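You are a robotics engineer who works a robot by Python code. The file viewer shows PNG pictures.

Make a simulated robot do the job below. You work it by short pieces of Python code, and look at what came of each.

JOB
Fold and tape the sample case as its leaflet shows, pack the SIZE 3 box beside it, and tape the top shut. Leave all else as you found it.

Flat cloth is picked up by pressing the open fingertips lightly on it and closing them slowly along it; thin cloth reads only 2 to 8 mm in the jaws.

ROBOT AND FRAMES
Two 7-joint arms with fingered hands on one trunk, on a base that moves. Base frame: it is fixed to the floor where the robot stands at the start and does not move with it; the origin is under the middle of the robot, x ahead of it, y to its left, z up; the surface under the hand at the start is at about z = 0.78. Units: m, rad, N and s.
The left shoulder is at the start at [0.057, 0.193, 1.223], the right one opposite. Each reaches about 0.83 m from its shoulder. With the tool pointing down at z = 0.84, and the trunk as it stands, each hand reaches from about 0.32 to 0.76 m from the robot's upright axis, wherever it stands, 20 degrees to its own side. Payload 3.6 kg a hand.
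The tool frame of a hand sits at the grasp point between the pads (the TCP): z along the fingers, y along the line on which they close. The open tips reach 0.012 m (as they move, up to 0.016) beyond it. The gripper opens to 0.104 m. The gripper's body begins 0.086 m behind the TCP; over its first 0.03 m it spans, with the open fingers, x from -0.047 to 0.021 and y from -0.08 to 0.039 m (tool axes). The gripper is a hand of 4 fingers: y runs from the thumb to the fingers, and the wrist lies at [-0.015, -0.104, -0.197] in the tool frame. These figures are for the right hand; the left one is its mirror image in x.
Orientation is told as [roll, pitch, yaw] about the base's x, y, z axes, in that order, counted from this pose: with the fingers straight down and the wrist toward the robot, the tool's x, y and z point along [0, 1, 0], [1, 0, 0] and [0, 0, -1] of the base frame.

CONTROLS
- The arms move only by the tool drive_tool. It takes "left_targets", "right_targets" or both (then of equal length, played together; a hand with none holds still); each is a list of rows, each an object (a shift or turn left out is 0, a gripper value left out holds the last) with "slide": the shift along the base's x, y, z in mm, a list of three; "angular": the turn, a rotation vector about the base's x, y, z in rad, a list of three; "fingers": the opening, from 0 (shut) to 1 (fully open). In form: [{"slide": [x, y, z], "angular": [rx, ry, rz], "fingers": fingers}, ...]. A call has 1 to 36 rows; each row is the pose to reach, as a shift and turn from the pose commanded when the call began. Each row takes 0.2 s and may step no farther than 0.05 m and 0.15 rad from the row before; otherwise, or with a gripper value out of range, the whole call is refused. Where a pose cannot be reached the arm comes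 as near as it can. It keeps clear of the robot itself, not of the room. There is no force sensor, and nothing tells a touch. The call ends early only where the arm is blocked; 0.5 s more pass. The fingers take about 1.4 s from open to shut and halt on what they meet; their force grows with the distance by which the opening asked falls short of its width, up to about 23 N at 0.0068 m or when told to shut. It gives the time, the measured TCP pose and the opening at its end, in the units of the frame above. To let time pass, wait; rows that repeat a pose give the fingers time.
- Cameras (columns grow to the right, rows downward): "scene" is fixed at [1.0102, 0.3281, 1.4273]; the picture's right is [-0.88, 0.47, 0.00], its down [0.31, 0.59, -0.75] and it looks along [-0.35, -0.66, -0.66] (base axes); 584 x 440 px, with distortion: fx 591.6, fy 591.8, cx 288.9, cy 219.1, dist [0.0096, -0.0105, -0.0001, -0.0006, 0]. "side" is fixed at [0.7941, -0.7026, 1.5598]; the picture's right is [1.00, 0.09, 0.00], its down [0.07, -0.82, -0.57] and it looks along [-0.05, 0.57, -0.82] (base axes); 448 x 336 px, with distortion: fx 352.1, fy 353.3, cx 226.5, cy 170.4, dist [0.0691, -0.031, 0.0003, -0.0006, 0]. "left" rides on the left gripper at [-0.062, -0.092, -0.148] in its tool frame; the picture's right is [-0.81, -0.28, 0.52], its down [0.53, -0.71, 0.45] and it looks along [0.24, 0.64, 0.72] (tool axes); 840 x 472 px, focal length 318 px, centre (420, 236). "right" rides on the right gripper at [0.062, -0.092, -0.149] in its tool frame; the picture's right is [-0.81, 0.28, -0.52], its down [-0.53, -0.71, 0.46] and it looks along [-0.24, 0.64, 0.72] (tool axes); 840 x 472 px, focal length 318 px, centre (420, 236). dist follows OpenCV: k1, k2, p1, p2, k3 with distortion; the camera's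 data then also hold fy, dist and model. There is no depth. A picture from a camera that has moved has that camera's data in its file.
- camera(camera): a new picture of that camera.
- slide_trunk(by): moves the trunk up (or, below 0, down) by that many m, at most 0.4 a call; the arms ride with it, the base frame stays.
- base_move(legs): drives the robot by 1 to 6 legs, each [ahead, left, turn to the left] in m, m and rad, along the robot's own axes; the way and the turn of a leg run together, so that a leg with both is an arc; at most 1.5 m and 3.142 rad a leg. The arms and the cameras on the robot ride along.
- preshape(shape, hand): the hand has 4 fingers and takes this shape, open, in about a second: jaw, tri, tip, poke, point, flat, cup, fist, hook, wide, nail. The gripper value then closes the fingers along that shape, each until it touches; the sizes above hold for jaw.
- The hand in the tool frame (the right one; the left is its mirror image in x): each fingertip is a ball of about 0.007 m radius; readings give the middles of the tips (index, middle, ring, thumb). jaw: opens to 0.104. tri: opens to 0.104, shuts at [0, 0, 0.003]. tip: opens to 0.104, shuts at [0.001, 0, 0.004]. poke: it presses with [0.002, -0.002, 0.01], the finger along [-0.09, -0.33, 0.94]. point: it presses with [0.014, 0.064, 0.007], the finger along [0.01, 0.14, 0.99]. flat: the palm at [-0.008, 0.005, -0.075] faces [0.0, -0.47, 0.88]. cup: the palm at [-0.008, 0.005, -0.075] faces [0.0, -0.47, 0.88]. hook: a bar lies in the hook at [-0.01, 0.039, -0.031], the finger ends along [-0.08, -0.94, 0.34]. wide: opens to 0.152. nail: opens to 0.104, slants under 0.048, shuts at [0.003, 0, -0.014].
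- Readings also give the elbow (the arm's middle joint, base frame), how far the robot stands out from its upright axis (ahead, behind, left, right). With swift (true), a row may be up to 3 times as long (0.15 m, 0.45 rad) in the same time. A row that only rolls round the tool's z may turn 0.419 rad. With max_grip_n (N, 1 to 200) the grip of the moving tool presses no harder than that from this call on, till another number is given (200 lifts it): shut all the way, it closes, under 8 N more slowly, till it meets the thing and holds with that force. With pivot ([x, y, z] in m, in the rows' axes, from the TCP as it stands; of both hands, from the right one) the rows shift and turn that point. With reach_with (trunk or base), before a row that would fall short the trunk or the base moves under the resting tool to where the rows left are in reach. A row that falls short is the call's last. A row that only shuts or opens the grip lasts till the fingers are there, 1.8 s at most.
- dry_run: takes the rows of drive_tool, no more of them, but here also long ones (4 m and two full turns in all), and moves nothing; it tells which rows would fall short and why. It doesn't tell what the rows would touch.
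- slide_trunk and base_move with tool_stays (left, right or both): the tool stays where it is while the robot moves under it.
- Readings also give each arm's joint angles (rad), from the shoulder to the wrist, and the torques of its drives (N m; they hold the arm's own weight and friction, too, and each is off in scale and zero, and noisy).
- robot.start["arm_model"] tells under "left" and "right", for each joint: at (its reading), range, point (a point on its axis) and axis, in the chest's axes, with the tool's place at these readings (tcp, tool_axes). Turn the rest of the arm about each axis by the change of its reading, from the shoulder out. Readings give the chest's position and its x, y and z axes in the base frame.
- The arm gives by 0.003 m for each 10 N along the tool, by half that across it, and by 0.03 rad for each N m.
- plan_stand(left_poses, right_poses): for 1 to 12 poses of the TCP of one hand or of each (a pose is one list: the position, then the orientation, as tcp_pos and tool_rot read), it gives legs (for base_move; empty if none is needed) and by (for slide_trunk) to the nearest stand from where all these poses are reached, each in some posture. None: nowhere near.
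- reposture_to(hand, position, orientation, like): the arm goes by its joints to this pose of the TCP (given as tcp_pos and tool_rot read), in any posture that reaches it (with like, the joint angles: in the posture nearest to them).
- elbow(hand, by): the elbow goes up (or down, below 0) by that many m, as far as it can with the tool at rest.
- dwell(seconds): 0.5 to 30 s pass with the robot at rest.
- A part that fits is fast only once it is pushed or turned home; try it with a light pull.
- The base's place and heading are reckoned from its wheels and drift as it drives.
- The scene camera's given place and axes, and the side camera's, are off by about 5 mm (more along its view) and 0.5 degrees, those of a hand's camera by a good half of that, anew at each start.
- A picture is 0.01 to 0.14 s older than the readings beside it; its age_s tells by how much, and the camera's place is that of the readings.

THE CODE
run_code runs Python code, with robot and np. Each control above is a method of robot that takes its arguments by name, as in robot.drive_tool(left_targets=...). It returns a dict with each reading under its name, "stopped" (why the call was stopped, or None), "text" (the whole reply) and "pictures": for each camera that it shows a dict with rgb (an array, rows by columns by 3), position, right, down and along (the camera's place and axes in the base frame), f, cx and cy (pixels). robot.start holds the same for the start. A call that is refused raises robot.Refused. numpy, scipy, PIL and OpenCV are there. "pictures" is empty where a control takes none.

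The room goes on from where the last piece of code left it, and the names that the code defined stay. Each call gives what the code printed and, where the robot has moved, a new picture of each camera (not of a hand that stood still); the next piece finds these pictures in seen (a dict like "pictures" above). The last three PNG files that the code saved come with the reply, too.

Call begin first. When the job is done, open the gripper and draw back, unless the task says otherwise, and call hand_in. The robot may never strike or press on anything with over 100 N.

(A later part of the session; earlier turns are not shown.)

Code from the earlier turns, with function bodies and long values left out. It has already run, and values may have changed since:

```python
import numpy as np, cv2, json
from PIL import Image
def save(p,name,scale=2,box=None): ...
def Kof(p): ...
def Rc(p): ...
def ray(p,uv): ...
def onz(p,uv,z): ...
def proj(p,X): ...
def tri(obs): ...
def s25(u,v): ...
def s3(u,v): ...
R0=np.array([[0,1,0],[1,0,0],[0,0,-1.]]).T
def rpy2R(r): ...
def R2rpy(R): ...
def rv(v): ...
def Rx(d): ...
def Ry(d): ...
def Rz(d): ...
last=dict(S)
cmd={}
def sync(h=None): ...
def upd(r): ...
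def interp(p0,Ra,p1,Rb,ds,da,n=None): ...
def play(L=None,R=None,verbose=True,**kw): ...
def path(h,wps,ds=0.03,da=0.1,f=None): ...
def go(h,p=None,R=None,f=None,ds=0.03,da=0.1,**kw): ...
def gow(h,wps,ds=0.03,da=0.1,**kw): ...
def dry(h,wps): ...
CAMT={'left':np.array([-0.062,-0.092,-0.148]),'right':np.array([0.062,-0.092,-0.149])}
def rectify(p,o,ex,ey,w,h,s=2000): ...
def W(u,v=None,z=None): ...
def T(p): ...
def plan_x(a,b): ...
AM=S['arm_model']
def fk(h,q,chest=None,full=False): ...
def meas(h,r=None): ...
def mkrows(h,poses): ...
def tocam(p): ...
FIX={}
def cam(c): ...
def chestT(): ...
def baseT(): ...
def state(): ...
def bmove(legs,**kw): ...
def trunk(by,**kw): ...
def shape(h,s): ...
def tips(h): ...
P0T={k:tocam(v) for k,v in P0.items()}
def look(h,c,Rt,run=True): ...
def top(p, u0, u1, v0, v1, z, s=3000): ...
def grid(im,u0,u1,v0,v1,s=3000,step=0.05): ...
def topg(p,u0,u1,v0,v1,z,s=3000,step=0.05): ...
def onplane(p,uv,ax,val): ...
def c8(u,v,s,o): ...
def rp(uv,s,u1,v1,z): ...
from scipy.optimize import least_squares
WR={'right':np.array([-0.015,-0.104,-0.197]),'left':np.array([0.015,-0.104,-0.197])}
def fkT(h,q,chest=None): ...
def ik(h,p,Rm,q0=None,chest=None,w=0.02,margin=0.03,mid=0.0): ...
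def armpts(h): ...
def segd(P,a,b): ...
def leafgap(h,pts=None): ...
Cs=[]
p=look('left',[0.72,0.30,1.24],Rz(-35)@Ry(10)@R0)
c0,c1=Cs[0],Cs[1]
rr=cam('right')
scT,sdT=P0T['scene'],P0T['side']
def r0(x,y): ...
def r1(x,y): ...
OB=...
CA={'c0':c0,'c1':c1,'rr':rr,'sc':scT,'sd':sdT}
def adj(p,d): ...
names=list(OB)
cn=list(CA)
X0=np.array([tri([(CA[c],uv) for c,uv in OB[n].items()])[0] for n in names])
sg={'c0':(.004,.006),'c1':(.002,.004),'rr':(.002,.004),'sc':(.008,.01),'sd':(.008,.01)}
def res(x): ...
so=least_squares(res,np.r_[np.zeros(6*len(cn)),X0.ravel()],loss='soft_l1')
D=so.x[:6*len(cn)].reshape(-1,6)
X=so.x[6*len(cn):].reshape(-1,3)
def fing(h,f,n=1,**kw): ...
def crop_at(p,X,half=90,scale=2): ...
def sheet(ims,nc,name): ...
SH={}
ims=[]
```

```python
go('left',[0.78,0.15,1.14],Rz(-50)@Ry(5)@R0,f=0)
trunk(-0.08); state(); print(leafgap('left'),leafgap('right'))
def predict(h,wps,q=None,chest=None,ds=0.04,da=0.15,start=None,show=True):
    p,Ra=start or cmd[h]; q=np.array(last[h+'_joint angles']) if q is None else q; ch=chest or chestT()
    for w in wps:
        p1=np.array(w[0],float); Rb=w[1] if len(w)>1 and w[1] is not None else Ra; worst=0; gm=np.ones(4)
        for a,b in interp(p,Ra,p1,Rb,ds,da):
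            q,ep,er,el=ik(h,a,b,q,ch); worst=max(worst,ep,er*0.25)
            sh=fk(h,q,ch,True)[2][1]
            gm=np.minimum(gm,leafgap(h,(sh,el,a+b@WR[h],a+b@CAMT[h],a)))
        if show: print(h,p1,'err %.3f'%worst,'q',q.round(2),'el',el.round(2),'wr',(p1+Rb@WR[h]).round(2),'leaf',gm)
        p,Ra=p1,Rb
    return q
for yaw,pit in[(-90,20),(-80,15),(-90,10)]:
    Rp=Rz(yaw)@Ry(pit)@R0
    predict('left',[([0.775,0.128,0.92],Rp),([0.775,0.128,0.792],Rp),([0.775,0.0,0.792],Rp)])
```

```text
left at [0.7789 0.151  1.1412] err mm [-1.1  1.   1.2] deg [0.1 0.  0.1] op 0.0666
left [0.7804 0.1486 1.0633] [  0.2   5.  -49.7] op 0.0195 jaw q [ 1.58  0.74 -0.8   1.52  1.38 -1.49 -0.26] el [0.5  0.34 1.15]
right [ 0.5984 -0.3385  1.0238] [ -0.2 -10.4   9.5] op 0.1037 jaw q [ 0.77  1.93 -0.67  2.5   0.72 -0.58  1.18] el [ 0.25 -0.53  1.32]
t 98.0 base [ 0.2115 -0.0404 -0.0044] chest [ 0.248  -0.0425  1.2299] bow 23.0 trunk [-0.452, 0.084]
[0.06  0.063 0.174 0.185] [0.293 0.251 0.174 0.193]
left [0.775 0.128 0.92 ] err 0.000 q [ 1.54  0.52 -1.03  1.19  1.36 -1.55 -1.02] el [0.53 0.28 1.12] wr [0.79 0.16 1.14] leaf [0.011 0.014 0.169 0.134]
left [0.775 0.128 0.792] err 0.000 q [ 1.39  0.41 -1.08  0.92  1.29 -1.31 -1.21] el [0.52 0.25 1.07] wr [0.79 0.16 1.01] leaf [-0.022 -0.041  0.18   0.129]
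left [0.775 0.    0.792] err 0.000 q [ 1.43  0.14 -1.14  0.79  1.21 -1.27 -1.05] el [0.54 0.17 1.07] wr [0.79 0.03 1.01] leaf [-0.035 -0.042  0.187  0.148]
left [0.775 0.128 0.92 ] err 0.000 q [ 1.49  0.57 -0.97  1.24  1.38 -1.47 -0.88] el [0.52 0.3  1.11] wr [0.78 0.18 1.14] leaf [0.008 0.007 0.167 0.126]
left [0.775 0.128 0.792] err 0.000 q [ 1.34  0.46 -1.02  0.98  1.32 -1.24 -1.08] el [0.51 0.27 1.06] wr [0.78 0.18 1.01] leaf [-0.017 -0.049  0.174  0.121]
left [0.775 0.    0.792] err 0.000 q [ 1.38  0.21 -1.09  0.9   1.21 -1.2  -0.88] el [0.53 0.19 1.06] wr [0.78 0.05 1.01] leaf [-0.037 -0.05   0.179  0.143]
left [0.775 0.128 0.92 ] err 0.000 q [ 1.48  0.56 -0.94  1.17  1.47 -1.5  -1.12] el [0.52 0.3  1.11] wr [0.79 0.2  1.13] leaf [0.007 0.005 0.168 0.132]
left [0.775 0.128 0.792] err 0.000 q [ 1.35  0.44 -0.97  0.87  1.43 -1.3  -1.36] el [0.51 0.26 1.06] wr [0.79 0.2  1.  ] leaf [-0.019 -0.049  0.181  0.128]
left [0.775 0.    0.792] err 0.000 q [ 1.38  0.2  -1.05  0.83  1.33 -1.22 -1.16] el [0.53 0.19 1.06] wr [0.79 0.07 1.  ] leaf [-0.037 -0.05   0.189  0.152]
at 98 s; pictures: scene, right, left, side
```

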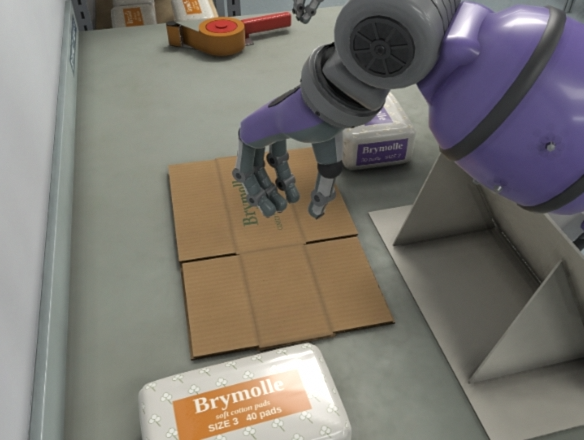

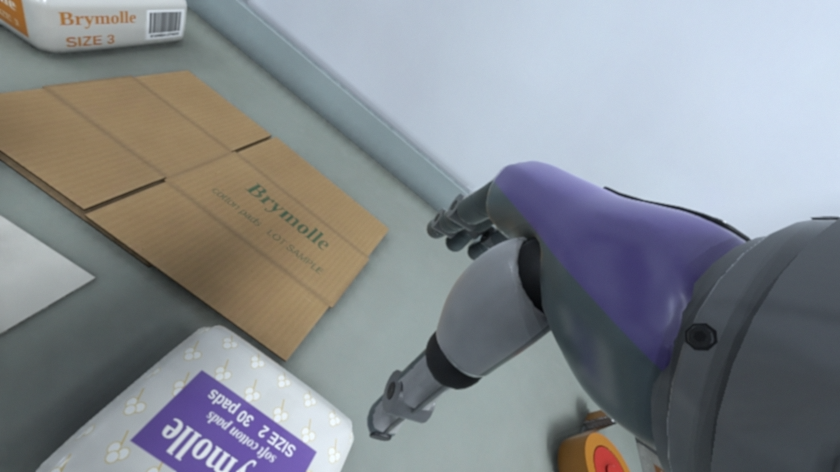

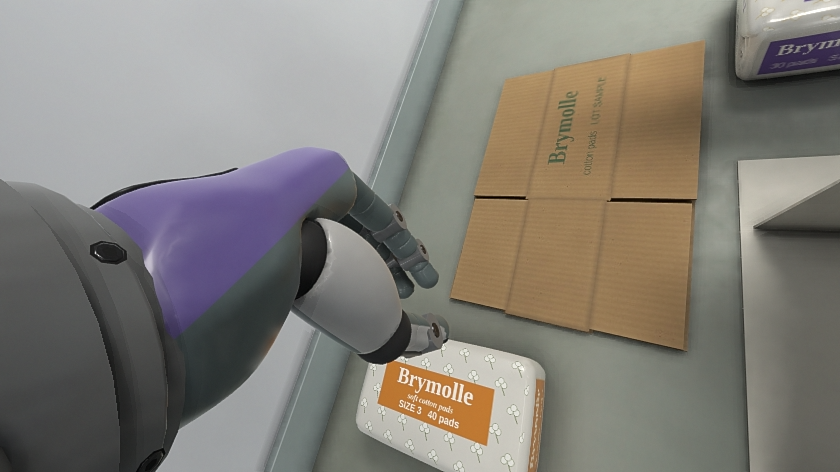

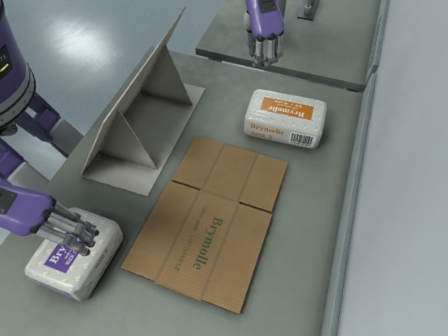

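```python
def selfmotion(h,p,Rm,q0=None,chest=None,step=0.12,n=45):
    ch=chest or chestT(); q,ep,er,el=ik(h,p,Rm,q0,ch)
    if ep>2e-3 or er>0.01: return []
    rg=np.array(AM[h]['range']); out=[(q,el)]
    for sgn in(1,-1):
        qq=q.copy(); prev=None; L=[]
        for i in range(n):
            a,b,pts,axs=fk(h,qq,ch,True); J=np.vstack([np.cross(axs,a-pts).T,axs.T]); nv=np.linalg.svd(J)[2][-1]
            if prev is None: nv=nv*sgn*np.sign(nv[2]+1e-9)
            elif nv@prev<0: nv=-nv
            prev=nv; q2=qq+nv*step
            if (q2<rg[:,0]+0.03).any() or (q2>rg[:,1]-0.03).any(): break
            qq,ep,er,el=ik(h,p,Rm,q2,ch); L.append((qq,el))
        out=out+L if sgn==1 else L[::-1]+out
    return out
Rp=Rz(-80)@Ry(15)@R0; pp=np.array([0.775,0.128,0.792])
sh=armpts('left')[0]
for q,el in selfmotion('left',pp,Rp)[::3]: print(q.round(2),el.round(3),leafgap('left',(sh,el,pp+Rp@WR['left'],pp+Rp@CAMT['left'],pp)))
fing('left',0)
r=upd(robot.elbow(hand='left',by=0.2)); sync(); state()
go('left',[0.775,0.128,1.0],Rp,ds=0.02,da=0.07); state(); print(leafgap('left'))
```

```text
[ 1.95  0.35 -2.5   0.98  2.73 -0.69 -1.4 ] [0.565 0.241 1.192] [0.082 0.059 0.179 0.143]
[ 1.89  0.42 -2.3   0.98  2.47 -0.73 -1.28] [0.558 0.256 1.178] [0.068 0.048 0.179 0.143]
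[ 1.81  0.47 -2.09  0.98  2.22 -0.8  -1.18] [0.55  0.268 1.16 ] [0.05  0.034 0.179 0.143]
[ 1.71  0.5  -1.86  0.98  1.99 -0.89 -1.11] [0.541 0.276 1.139] [0.031 0.017 0.179 0.143]
[ 1.6   0.52 -1.61  0.98  1.78 -0.99 -1.07] [0.532 0.28  1.117] [ 0.011 -0.003  0.179  0.143]
[ 1.48  0.51 -1.36  0.98  1.58 -1.1  -1.06] [0.522 0.278 1.094] [-0.006 -0.024  0.179  0.143]
[ 1.37  0.48 -1.1   0.98  1.39 -1.21 -1.07] [0.513 0.27  1.071] [-0.016 -0.042  0.179  0.143]
[ 1.28  0.42 -0.85  0.98  1.19 -1.32 -1.1 ] [0.505 0.257 1.049] [-0.018 -0.056  0.179  0.143]
[ 1.2   0.34 -0.6   0.98  0.99 -1.42 -1.16] [0.498 0.237 1.03 ] [-0.02  -0.053  0.179  0.143]
[ 1.14  0.24 -0.36  0.98  0.78 -1.52 -1.24] [0.494 0.213 1.015] [-0.025 -0.052  0.179  0.143]
[ 1.12  0.13 -0.13  0.98  0.56 -1.59 -1.33] [0.492 0.185 1.007] [-0.027 -0.05   0.179  0.143]
[ 1.11  0.01  0.09  0.98  0.33 -1.65 -1.44] [0.493 0.157 1.005] [-0.028 -0.051  0.179  0.143]
[ 1.14 -0.1   0.32  0.98  0.1  -1.67 -1.56] [0.496 0.129 1.01 ] [-0.03  -0.047  0.179  0.143]
[ 1.18 -0.2   0.54  0.98 -0.12 -1.67 -1.68] [0.502 0.104 1.021] [-0.03  -0.051  0.179  0.143]
[ 1.25 -0.28  0.78  0.98 -0.35 -1.64 -1.8 ] [0.51  0.082 1.037] [-0.03  -0.046  0.179  0.143]
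[ 1.34 -0.35  1.02  0.98 -0.56 -1.59 -1.9 ] [0.519 0.066 1.057] [-0.027 -0.055  0.179  0.143]
left [0.7801 0.1499 1.0595] [  0.1   5.1 -49.7] op 0.0 jaw q [ 2.58  0.72 -2.4   1.51  2.34 -0.73 -0.5 ] el [0.48 0.34 1.35]
right [ 0.5999 -0.3382  1.0226] [ -0.2 -10.3   9.5] op 0.1037 jaw q [ 0.77  1.93 -0.67  2.5   0.72 -0.58  1.18] el [ 0.25 -0.53  1.32]
t 101.8 base [ 0.2115 -0.0404 -0.0024] chest [ 0.2475 -0.0433  1.2297] bow 23.0 trunk [-0.452, 0.084]
left at [0.7742 0.1276 1.0012] err mm [-0.8 -0.4  1.2] deg [-0.1  0.2 -0.1] op 0.0
left [0.7742 0.1276 1.0012] [ -0.2  14.9 -80.2] op 0.0 jaw q [ 2.26  0.6  -2.12  1.28  2.25 -1.05 -0.96] el [0.53 0.31 1.29]
right [ 0.5996 -0.3383  1.0228] [ -0.2 -10.3   9.5] op 0.1037 jaw q [ 0.77  1.93 -0.67  2.5   0.72 -0.58  1.18] el [ 0.25 -0.53  1.32]
t 103.7 base [ 0.2115 -0.0404 -0.0024] chest [ 0.2481 -0.0425  1.2308] bow 22.9 trunk [-0.452, 0.084]
[0.178 0.168 0.171 0.164]
at 104 s; pictures: scene, left, side
```

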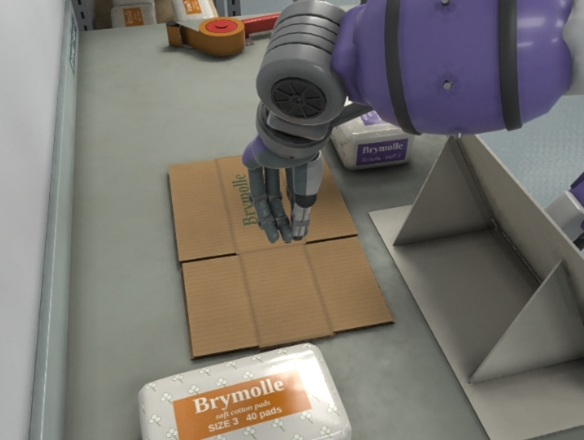

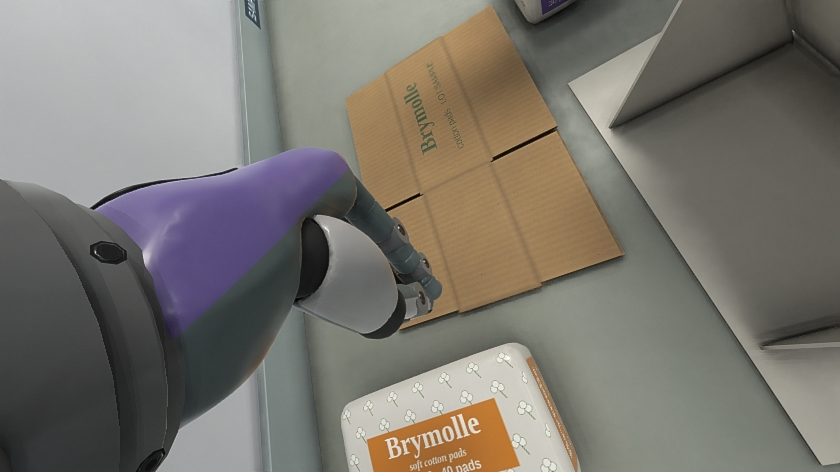

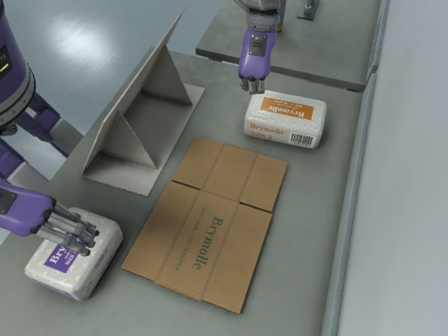

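```python
def elb(h,by):
    r=upd(robot.elbow(hand=h,by=by)); return r
def guarded(h,p,Rm=None,step=0.04,need=0.035,ds=0.015,f=None,**kw):
    Rm=cmd[h][1] if Rm is None else Rm
    for a,b in interp(cmd[h][0],cmd[h][1],np.array(p,float),Rm,step,0.25):
        for k in range(2):
            q,ep,er,el=ik(h,a,b); g=leafgap(h,(armpts(h)[0],el,a+b@WR[h],a+b@CAMT[h],a))
            if g.min()>need+0.01 or k: break
            elb(h,0.08); print('elbow raised',T(last[h+'_elbow']))
        if g.min()<need or ep>0.003: print('GUARD',a,g,ep); return False
        r=play(**{('L' if h=='left' else 'R'):path(h,[(a,b)],ds,0.08,f)},verbose=False,**kw)
        if r['stopped'] or 'short' in r['text']: return False
    print(h,'at',meas(h)[0],'gap',leafgap(h),'q',np.round(last[h+'_joint angles'],2)); return True
Rp=Rz(-88)@Ry(15)@R0
guarded('left',[0.768,0.130,0.81],Rp)
print(tips('left'))
```

```text
elbow raised [0.5576 0.2634 1.232 ]
left at [0.7671 0.1303 0.8115] gap [0.084 0.059 0.176 0.133] q [ 1.93  0.44 -2.3   1.03  2.46 -0.79 -1.39]
[[0.7618 0.127  0.807 ]
 [0.7794 0.1302 0.8085]
 [0.7941 0.1275 0.8102]
 [0.7688 0.1312 0.8107]]
at 110 s; pictures: scene, left, side
```

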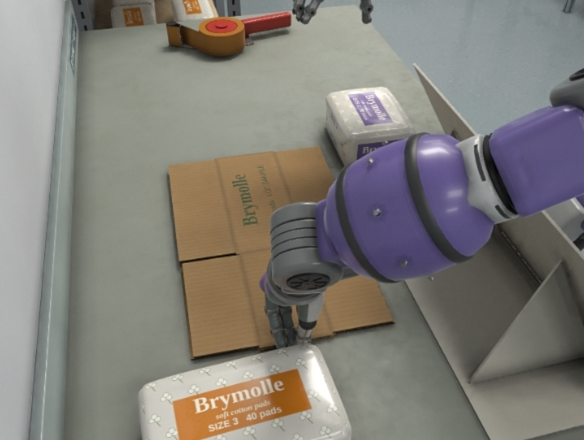

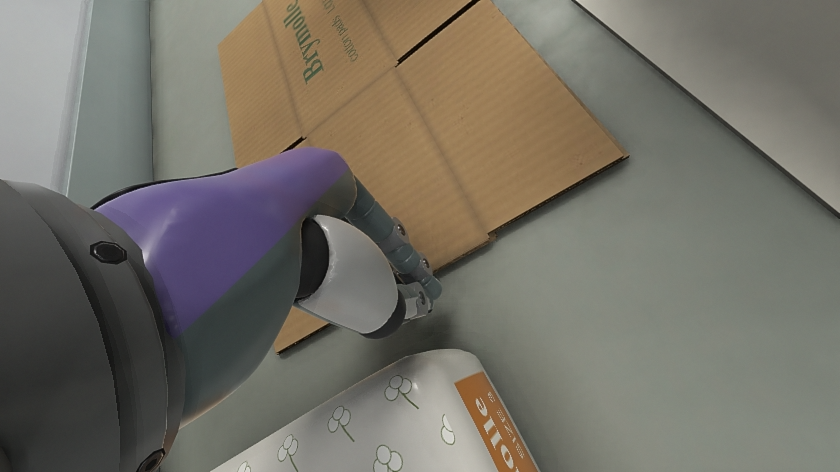

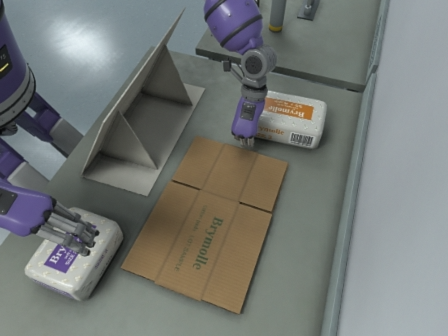

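```python
def wrench(h,dtau):
    a,b,pts,axs=fkT(h,last[h+'_joint angles']); J=np.cross(axs,a-pts)
    return np.linalg.lstsq(J,dtau,rcond=None)[0]
def tq(h): return np.array(last[h+'_joint torques'])
go('left',[0.768,0.128,0.802],ds=0.005); t0=tq('left')
for z in [0.799,0.797,0.795,0.793,0.791,0.789]:
    play(L=[(np.array([0.768,0.128,z]),Rp)]*2,verbose=False)
    F=wrench('left',tq('left')-t0)
    print(z,meas('left')[0],'tip z',tips('left')[:,2],'F',F.round(1),(tq('left')-t0).round(2))
    if F[2]<-5: break
print(leafgap('left'))
```

```text
left at [0.7683 0.1292 0.8023] err mm [0.3 1.2 0.3] deg [-0.3 -0.1 -0.2] op 0.0
0.799 [0.7667 0.127  0.8004] tip z [0.7959 0.7973 0.7991 0.7996] F [-1.7  1.3  1.6] [-0.01  1.23 -0.02  0.6  -0.03  0.15 -0.04]
0.797 [0.7662 0.1274 0.7979] tip z [0.7935 0.7948 0.7965 0.7971] F [-0.4  0.3  0.9] [ 0.4   0.25 -0.08  0.28 -0.07  0.2  -0.03]
0.795 [0.7674 0.1277 0.795 ] tip z [0.7905 0.7919 0.7937 0.7942] F [-0.1  0.2  0.5] [ 0.27  0.17  0.03  0.12 -0.08  0.14 -0.03]
0.793 [0.7666 0.1278 0.7935] tip z [0.789  0.7904 0.7922 0.7927] F [-0.4  0.4  1.1] [ 0.46  0.31 -0.05  0.22 -0.07  0.16 -0.03]
0.791 [0.7679 0.1273 0.7945] tip z [0.79   0.7914 0.7932 0.7937] F [-0.8  0.3 -1.2] [-0.93  0.36 -0.51  0.57 -0.11  0.13 -0.05]
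0.789 [0.7682 0.127  0.7942] tip z [0.7894 0.7912 0.7929 0.7934] F [ 0.6 -0.4 -5.2] [-2.36 -0.09 -0.91  0.41 -0.2   0.29 -0.13]
[0.055 0.038 0.179 0.142]
at 114 s; pictures: scene, left, side
```

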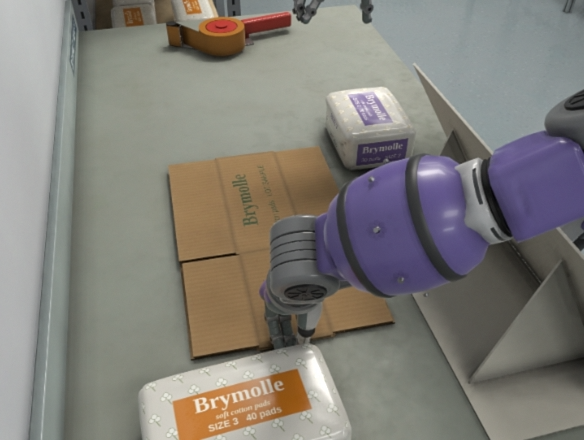

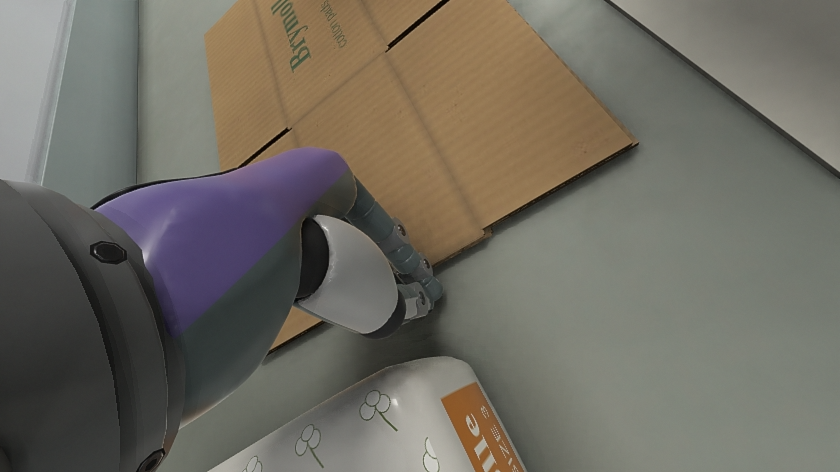

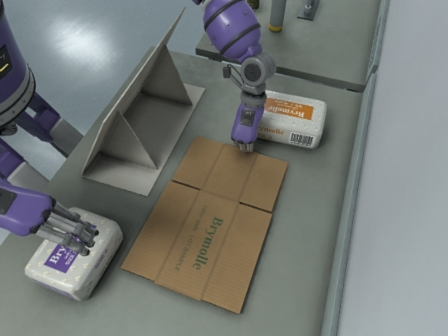

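```python
go('left',[0.768,0.128,0.80],ds=0.005)
elb('left',0.08); print(leafgap('left'))
go('left',[0.768,0.126,0.7952],ds=0.005); print(leafgap('left'))
bmove([[0,-0.06,0]]); state(); print(tips('left'))
save(topg(cam('scene'),0.55,1.0,-0.75,0.2,0.79,1400),'a.png',1)
```

```text
left at [0.7674 0.1275 0.8012] err mm [-0.6 -0.5  1.2] deg [-0.2  0.2 -0.1] op 0.0
[0.094 0.067 0.178 0.138]
left at [0.7672 0.1263 0.7965] err mm [-0.8  0.3  1.3] deg [-0.2  0.  -0.1] op 0.0
[0.089 0.065 0.178 0.14 ]
left [0.7664 0.0662 0.7968] [ -0.1  14.8 -88.1] op 0.0 jaw q [ 1.97  0.34 -2.54  0.98  2.79 -0.74 -1.56] el [0.57 0.18 1.2 ]
right [ 0.5983 -0.3983  1.0224] [ -0.1 -10.3   9.8] op 0.1037 jaw q [ 0.77  1.93 -0.67  2.5   0.72 -0.58  1.18] el [ 0.25 -0.59  1.31]
t 119.0 base [ 0.21   -0.1023  0.0006] chest [ 0.2465 -0.1026  1.2309] bow 23.0 trunk [-0.452, 0.084]
[[0.7614 0.064  0.7919]
 [0.7787 0.0661 0.7937]
 [0.7934 0.0635 0.7955]
 [0.7686 0.0665 0.7948]]
at 119 s; pictures: scene, right, left, side, a.png
```

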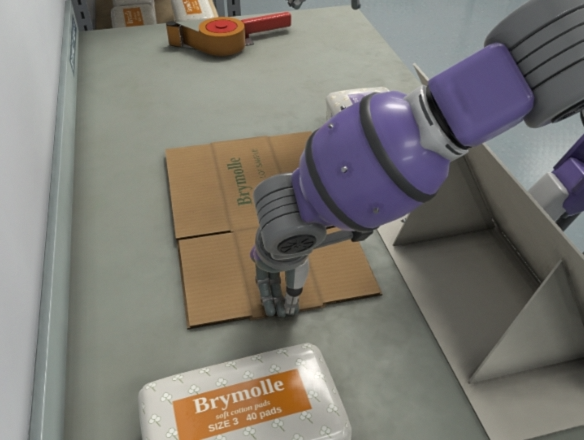

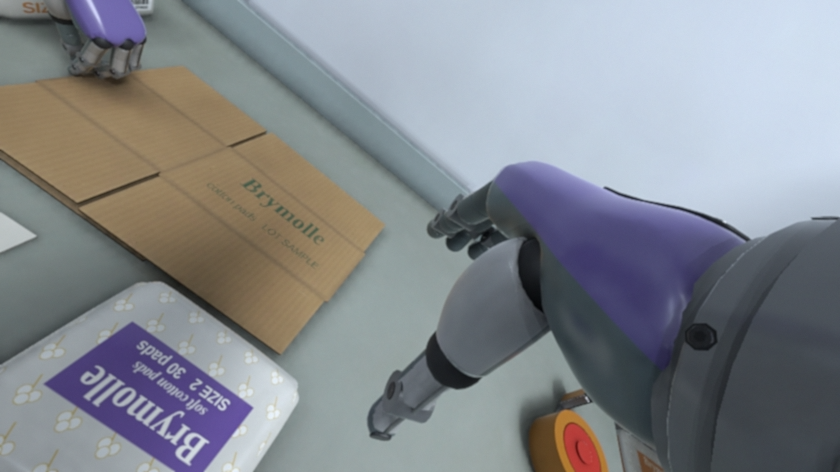

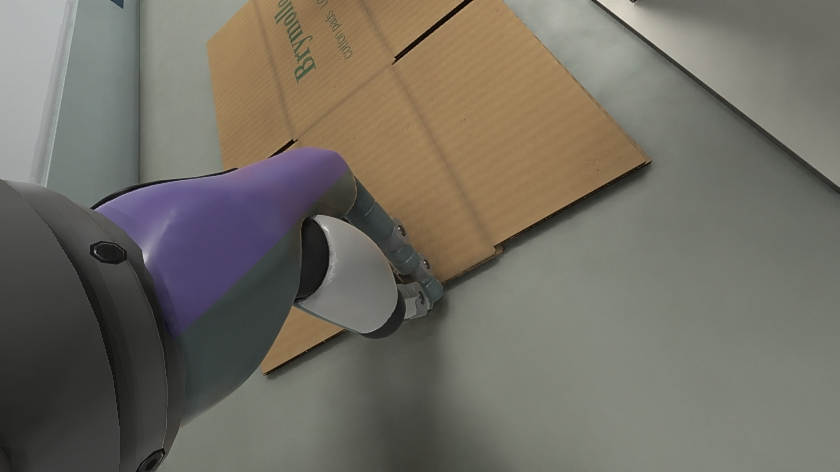

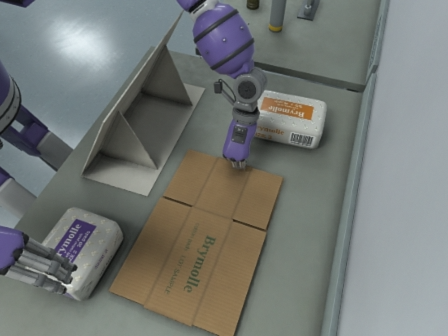

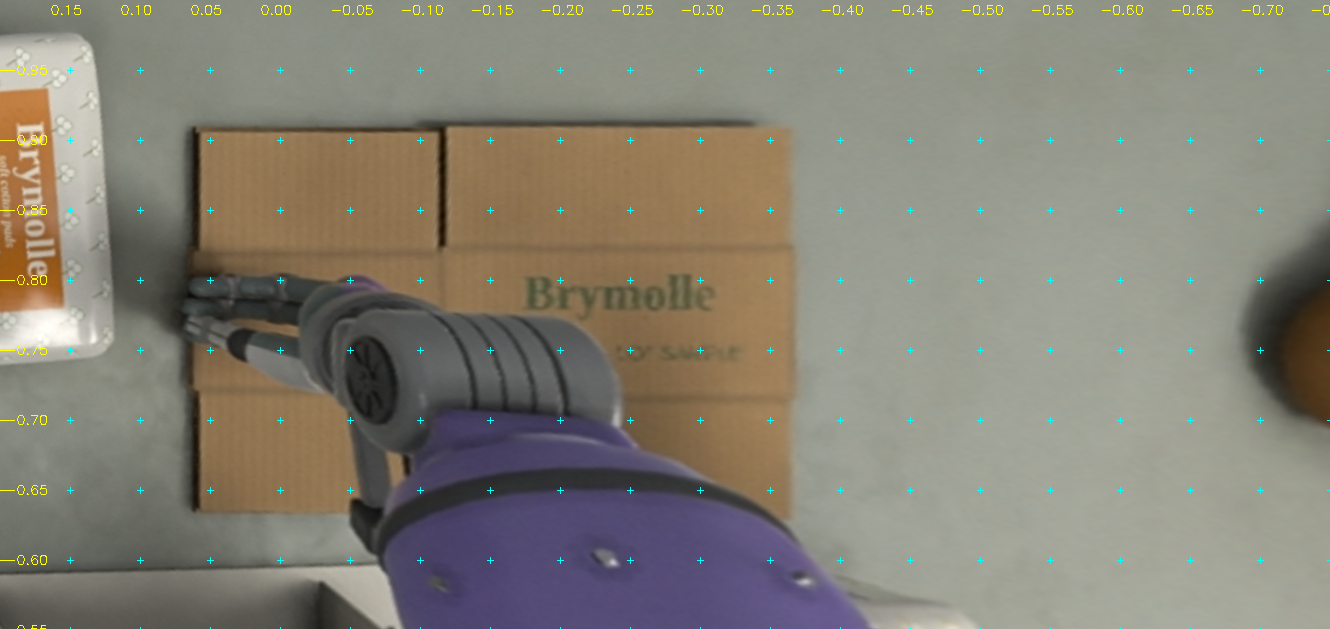

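```python
go('left',cmd['left'][0]+[0,0.002,-0.002],ds=0.005)
bmove([[0,-0.11,0]]); print(tips('left')[0],leafgap('left'))
a=topg(cam('scene'),0.55,1.0,-0.75,0.2,0.79,1100)
bmove([[0,-0.115,0]]); state(); print(tips('left'),leafgap('left'))
b=topg(cam('scene'),0.55,1.0,-0.75,0.2,0.79,1100)
sheet([a,b],1,'a.png')
```

```text
left at [0.7677 0.0682 0.7941] err mm [ 1.3 -0.  -0.7] deg [-0.   0.1  0. ] op 0.0
[ 0.7631 -0.0414  0.7915] [0.088 0.063 0.179 0.141]
left [ 0.767  -0.1505  0.7965] [ -0.1  14.9 -88. ] op 0.0 jaw q [ 1.96  0.34 -2.53  0.98  2.79 -0.74 -1.56] el [ 0.56 -0.04  1.2 ]
right [ 0.5992 -0.6181  1.021 ] [ -0.1 -10.3   9.7] op 0.1037 jaw q [ 0.77  1.93 -0.67  2.5   0.72 -0.58  1.18] el [ 0.26 -0.81  1.32]
t 127.9 base [ 0.2078 -0.3193  0.0046] chest [ 0.2476 -0.3237  1.2306] bow 23.0 trunk [-0.452, 0.085]
[[ 0.762  -0.1528  0.7916]
 [ 0.7793 -0.1506  0.7934]
 [ 0.7941 -0.1533  0.7952]
 [ 0.7689 -0.1499  0.7965]] [0.086 0.061 0.178 0.14 ]
at 128 s; pictures: scene, right, left, side, a.png
```

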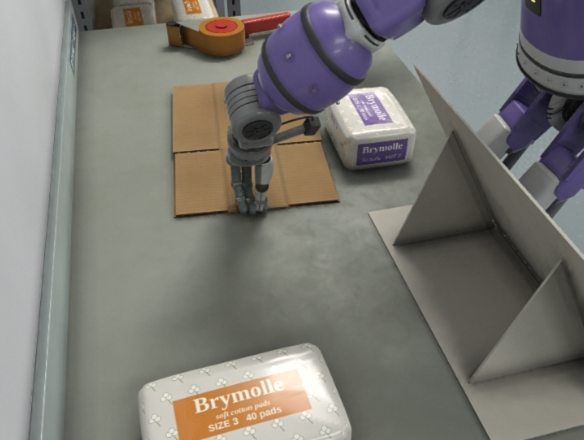

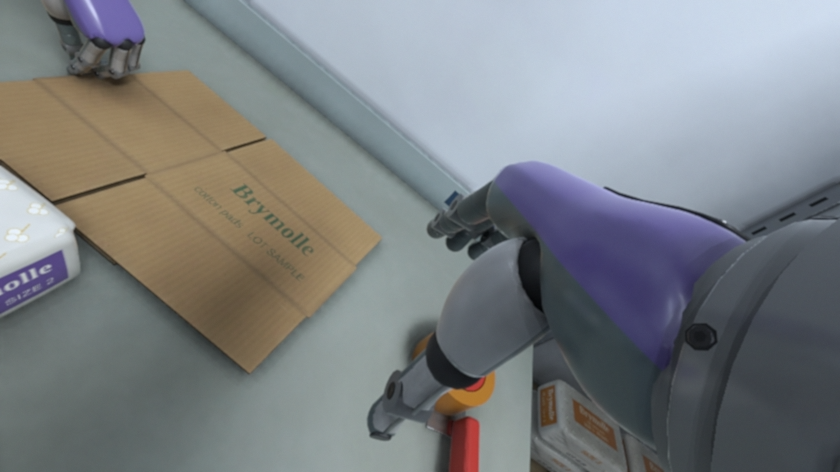

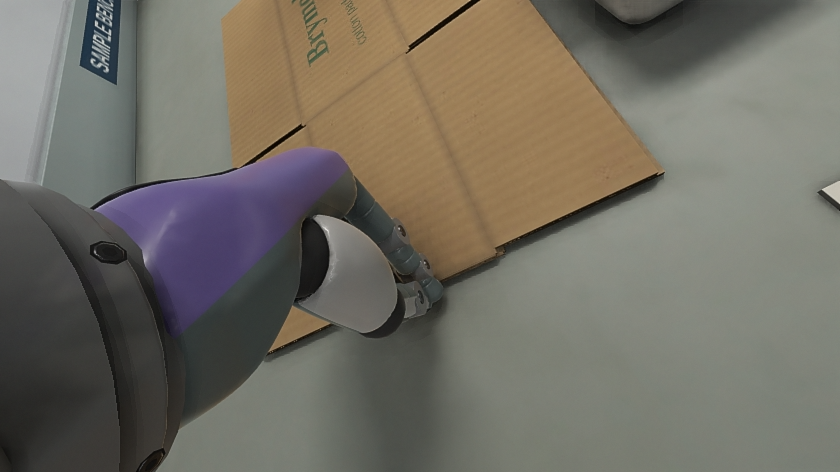

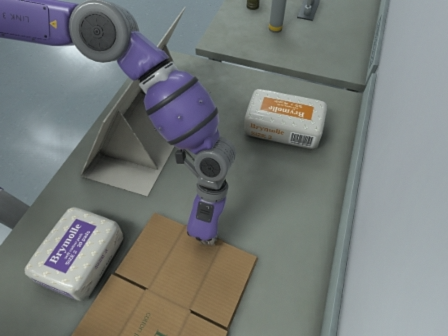

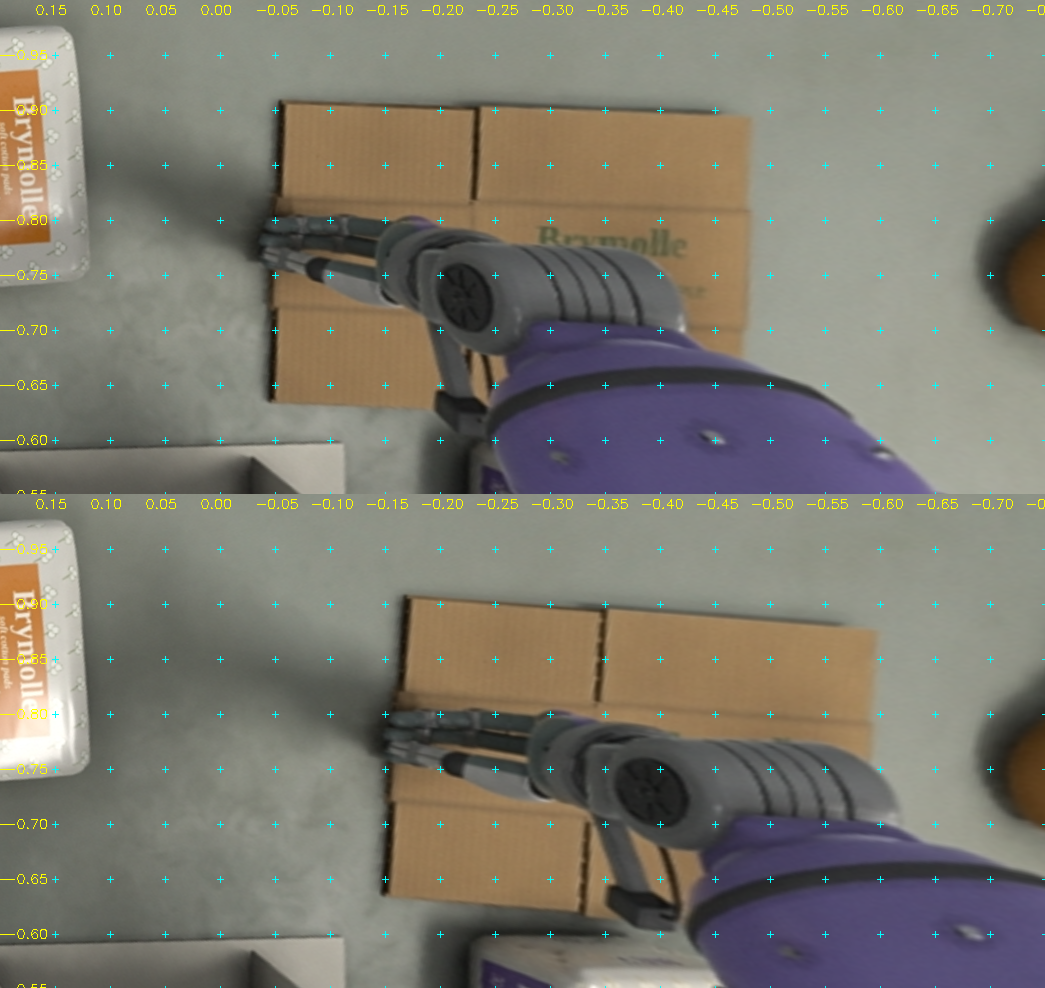

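```python
go('left',cmd['left'][0]+[0,0.008,0.004],ds=0.005)
guarded('left',[0.76,-0.13,0.95],Rz(-88)@Ry(15)@R0)
bmove([[0,-0.07,-0.004]]); state()
pl=cam('left');pr=cam('right');ps=cam('scene')
sheet([topg(x,0.55,0.97,-0.72,-0.05,0.79,1700) for x in(pl,pr,ps)],1,'a.png')
```

```text
left at [ 0.768  -0.1422  0.8006] err mm [1.  0.3 0.1] deg [-0.1 -0.  -0. ] op 0.0
left at [ 0.7606 -0.1286  0.9482] gap [0.148 0.128 0.161 0.128] q [ 2.16  0.65 -2.1   1.29  2.22 -1.03 -1.15]
left [ 0.7618 -0.1998  0.9492] [ -0.1  14.9 -88.1] op 0.0 jaw q [ 2.16  0.65 -2.1   1.29  2.22 -1.03 -1.15] el [ 0.53 -0.03  1.26]
right [ 0.5981 -0.6883  1.0217] [ -0.1 -10.3   9.7] op 0.1037 jaw q [ 0.77  1.93 -0.67  2.5   0.72 -0.58  1.18] el [ 0.26 -0.88  1.32]
t 134.3 base [ 0.2071 -0.3928  0.0016] chest [ 0.2469 -0.3909  1.2315] bow 23.0 trunk [-0.452, 0.084]
at 134 s; pictures: scene, right, left, side
```

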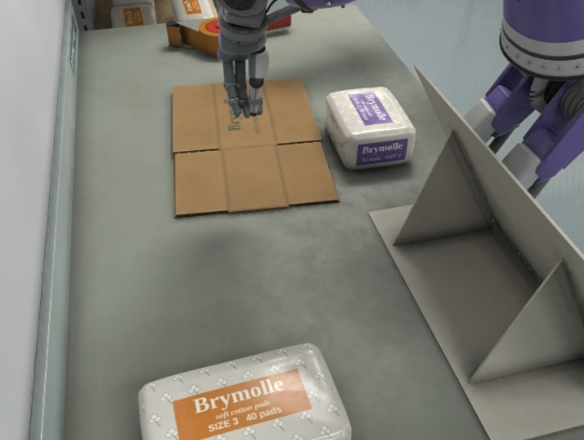

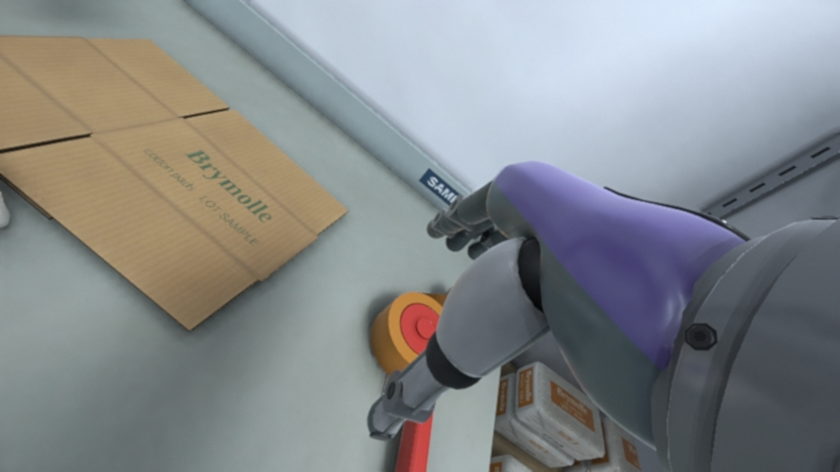

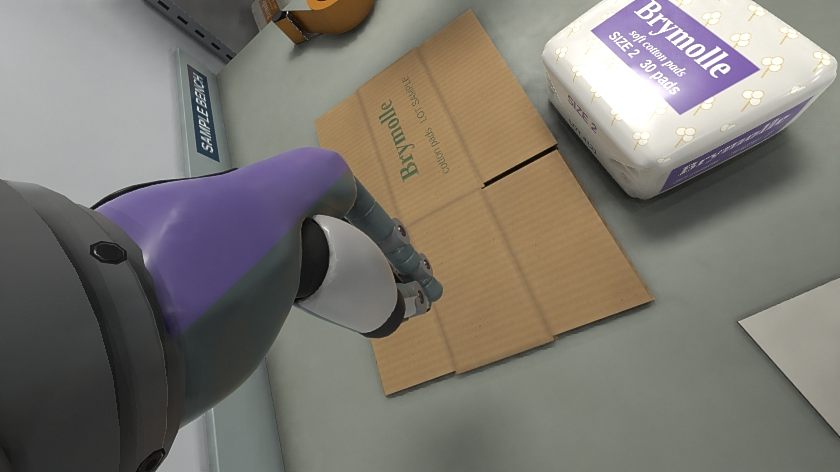

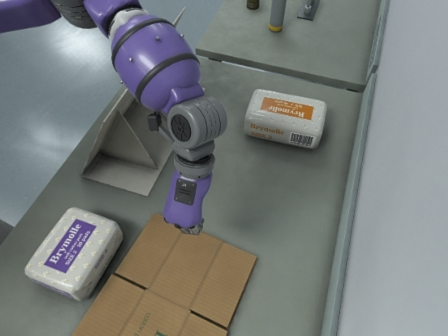

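```python
print('left cam')
for n,uv,z in [('c_nl',(654,299),.787),('c_fl',(386,395),.787),('wall_ln',(556,340),.787),('wall_lf',(456,374),.787),('c_nr',(471,8),.7935),('c_fr',(315,122),.7935),('slot_ni',(484,186),.7935),('stand_fr',(738,321),.784)]: print(n,onz(pl,uv,z))
print('right cam')
for n,uv,z in [('c_nr',(190,331),.7935),('c_fr',(348,211),.7935),('wall_rn',(262,282),.7935),('wall_rf',(319,236),.7935),('slot_ni',(90,134),.7935),('slot_fi',(183,118),.7935),('c_fl',(154,40),.787)]: print(n,onz(pr,uv,z))
print('scene')
for n,uv,z in [('c_nl',(339,200),.787),('c_fl',(175,216),.787),('c_nr',(302,78),.7935),('c_fr',(173,86),.7935)]: print(n,onz(ps,uv,z))
sheet([topg(x,0.57,0.95,-0.68,-0.08,0.79,1300) for x in(pl,pr,ps,cam('side'))],2,'a.png')
for yaw,pit in[(86,55),(-94,65),(-94,80)]:
    Rr=Rz(yaw)@Ry(pit)@R0; tp=np.array([-0.011,0.104,-0.015])
    predict('right',[(np.array([0.74,-0.61,0.95])-Rr@tp,Rr),(np.array([0.74,-0.60,0.79])-Rr@tp,Rr),(np.array([0.75,-0.53,0.91])-Rr@tp,Rr),(np.array([0.755,-0.42,0.94])-Rr@tp,Rr)])
```

```text
left cam
c_nl [ 0.6315 -0.1491  0.787 ]
c_fl [ 0.9047 -0.1711  0.787 ]
wall_ln [ 0.7182 -0.1514  0.787 ]
wall_lf [ 0.8205 -0.1608  0.787 ]
c_nr [ 0.5952 -0.5635  0.7935]
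c_fr [ 0.8744 -0.5826  0.7935]
slot_ni [ 0.7018 -0.322   0.7935]
stand_fr [ 0.593  -0.1114  0.784 ]
right cam
c_nr [ 0.5976 -0.5679  0.7935]
c_fr [ 0.8759 -0.5873  0.7935]
wall_rn [ 0.6825 -0.5792  0.7935]
wall_rf [ 0.7934 -0.585   0.7935]
slot_ni [ 0.702  -0.3254  0.7935]
slot_fi [ 0.8101 -0.3348  0.7935]
c_fl [ 0.9112 -0.1735  0.787 ]
scene
c_nl [ 0.6337 -0.1545  0.787 ]
c_fl [ 0.9063 -0.1739  0.787 ]
c_nr [ 0.5971 -0.5652  0.7935]
c_fr [ 0.8755 -0.5906  0.7935]
right [ 0.724  -0.681   1.0266] err 0.000 q [-0.78  2.54  0.95  1.49  1.72 -1.46 -0.73] el [ 0.52 -0.74  1.31] wr [ 0.75 -0.58  1.22] leaf [0.51 0.47 0.48 0.49]
right [ 0.724  -0.671   0.8666] err 0.013 q [-1.12  2.54  0.99  1.45  1.48 -1.23 -0.62] el [ 0.54 -0.74  1.22] wr [ 0.75 -0.57  1.06] leaf [0.51  0.43  0.44  0.458]
right [ 0.734  -0.601   0.9866] err 0.021 q [-1.12  2.54  1.41  1.54  1.44 -1.63 -0.57] el [ 0.54 -0.74  1.23] wr [ 0.76 -0.5   1.18] leaf [0.51  0.393 0.403 0.408]
right [ 0.739  -0.491   1.0166] err 0.071 q [-1.12  2.54  1.54  1.71  1.46 -1.6  -0.42] el [ 0.54 -0.74  1.24] wr [ 0.76 -0.39  1.21] leaf [0.51  0.32  0.327 0.32 ]
right [ 0.755  -0.5534  1.0379] err 0.000 q [ 1.27  0.58 -0.36  1.51  1.29 -1.92  2.19] el [ 0.49 -0.75  1.07] wr [ 0.73 -0.69  1.22] leaf [0.508 0.537 0.427 0.485]
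right [ 0.755  -0.5434  0.8779] err 0.000 q [ 1.03  0.53 -0.43  1.36  1.15 -1.61  1.96] el [ 0.45 -0.73  1.02] wr [ 0.73 -0.68  1.06] leaf [0.506 0.52  0.427 0.551]
right [ 0.765  -0.4734  0.9979] err 0.000 q [ 1.24  0.43 -0.46  1.5   1.17 -1.82  2.26] el [ 0.5  -0.7   1.05] wr [ 0.74 -0.61  1.18] leaf [0.493 0.474 0.364 0.504]
right [ 0.77   -0.3634  1.0279] err 0.000 q [ 1.36  0.21 -0.57  1.45  1.08 -1.8   2.43] el [ 0.53 -0.63  1.07] wr [ 0.75 -0.5   1.21] leaf [0.446 0.39  0.275 0.421]
right [ 0.7533 -0.578   1.0498] err 0.000 q [ 1.21  0.7  -0.33  1.43  1.57 -1.76  2.07] el [ 0.46 -0.78  1.07] wr [ 0.73 -0.75  1.19] leaf [0.51  0.562 0.449 0.503]
right [ 0.7533 -0.568   0.8898] err 0.000 q [ 1.01  0.61 -0.39  1.22  1.45 -1.52  1.76] el [ 0.44 -0.75  1.02] wr [ 0.73 -0.74  1.03] leaf [0.51  0.568 0.448 0.606]
right [ 0.7633 -0.498   1.0098] err 0.000 q [ 1.17  0.56 -0.42  1.47  1.45 -1.64  2.14] el [ 0.47 -0.74  1.05] wr [ 0.74 -0.67  1.15] leaf [0.507 0.526 0.383 0.551]
right [ 0.7683 -0.388   1.0398] err 0.000 q [ 1.27  0.37 -0.54  1.5   1.34 -1.59  2.36] el [ 0.51 -0.68  1.05] wr [ 0.74 -0.56  1.18] leaf [0.482 0.437 0.293 0.464]
at 134 s; pictures: a.png
```

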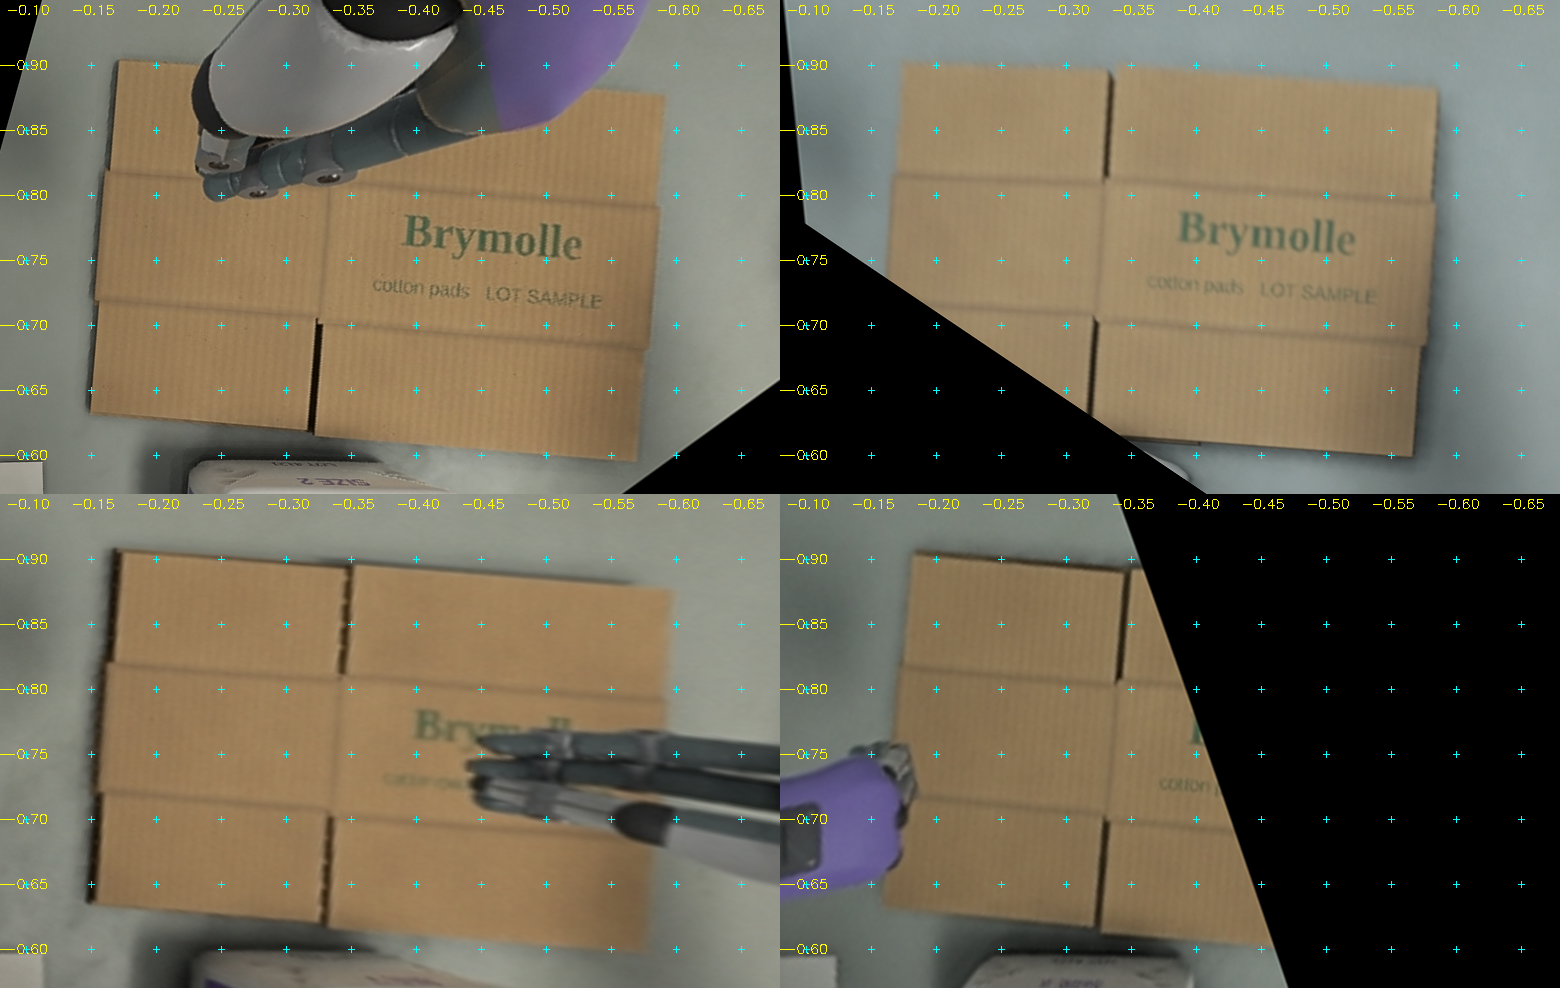

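```python
for c in FIX: FIX[c]['position']=FIX[c]['position']+np.array([0,0.007,0])
shape('left','flat'); shape('right','flat')
fing('left',0.5); fing('right',0.5)
tl_=np.array(last['left_fingertips'])[1]; tr_=np.array(last['right_fingertips'])[1]; print(last['left_fingertips'],last['right_fingertips'])
A_=np.array([0.769,-0.156,0.782]); C_=np.array([0.738,-0.581,0.782]); e_=(C_-A_)/np.linalg.norm(C_-A_); UP=np.array([0,0,1.])
RL=Rz(-94)@Ry(47)@R0; RR=Rz(-94)@Ry(72)@R0
guarded('left',A_-e_*0.02+UP*0.09-RL@tl_,RL)
gow('right',[([0.70,-0.62,1.06],Rz(-40)@Ry(20)@R0),(C_+e_*0.03+UP*0.13-RR@tr_,RR)])
state(); print(tips('left'),tips('right'))
```

```text
[[-0.0112, 0.0959, -0.0254], [0.0107, 0.1055, -0.0201], [0.0337, 0.0968, -0.0232], [-0.0405, 0.0559, -0.0471]] [[0.0112, 0.0922, -0.0202], [-0.0103, 0.1059, -0.0187], [-0.0326, 0.0983, -0.0242], [0.0408, 0.0566, -0.0466]]
left at [ 0.7648 -0.0502  0.9352] gap [0.148 0.121 0.165 0.127] q [ 2.12  0.66 -2.15  1.23  1.7  -1.24 -1.11]
right at [ 0.7497 -0.5603  1.0072] err mm [0.1 1.  0.3] deg [-0.   0.1 -0. ] op 0.0
left [ 0.7641 -0.0496  0.9364] [ -0.3  46.9 -94.2] op 0.0 flat q [ 2.14  0.67 -2.15  1.25  1.7  -1.25 -1.1 ] el [ 0.53 -0.02  1.25]
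right [ 0.7497 -0.5603  1.0072] [ -0.2  72.  -94.2] op 0.0 flat q [ 1.36  0.87 -0.8   1.5   1.69 -1.49  2.12] el [ 0.46 -0.81  1.11]
t 155.6 base [ 0.2071 -0.393   0.0016] chest [ 0.2478 -0.3898  1.2309] bow 23.1 trunk [-0.452, 0.084]
[[ 0.747  -0.1327  0.8838]
 [ 0.7686 -0.1369  0.8731]
 [ 0.7913 -0.1357  0.8805]
 [ 0.7187 -0.1193  0.928 ]] [[ 0.7575 -0.6087  0.9258]
 [ 0.7358 -0.61    0.9123]
 [ 0.7144 -0.6113  0.9215]
 [ 0.7861 -0.6248  0.9678]]
at 156 s; pictures: scene, right, left, side
```

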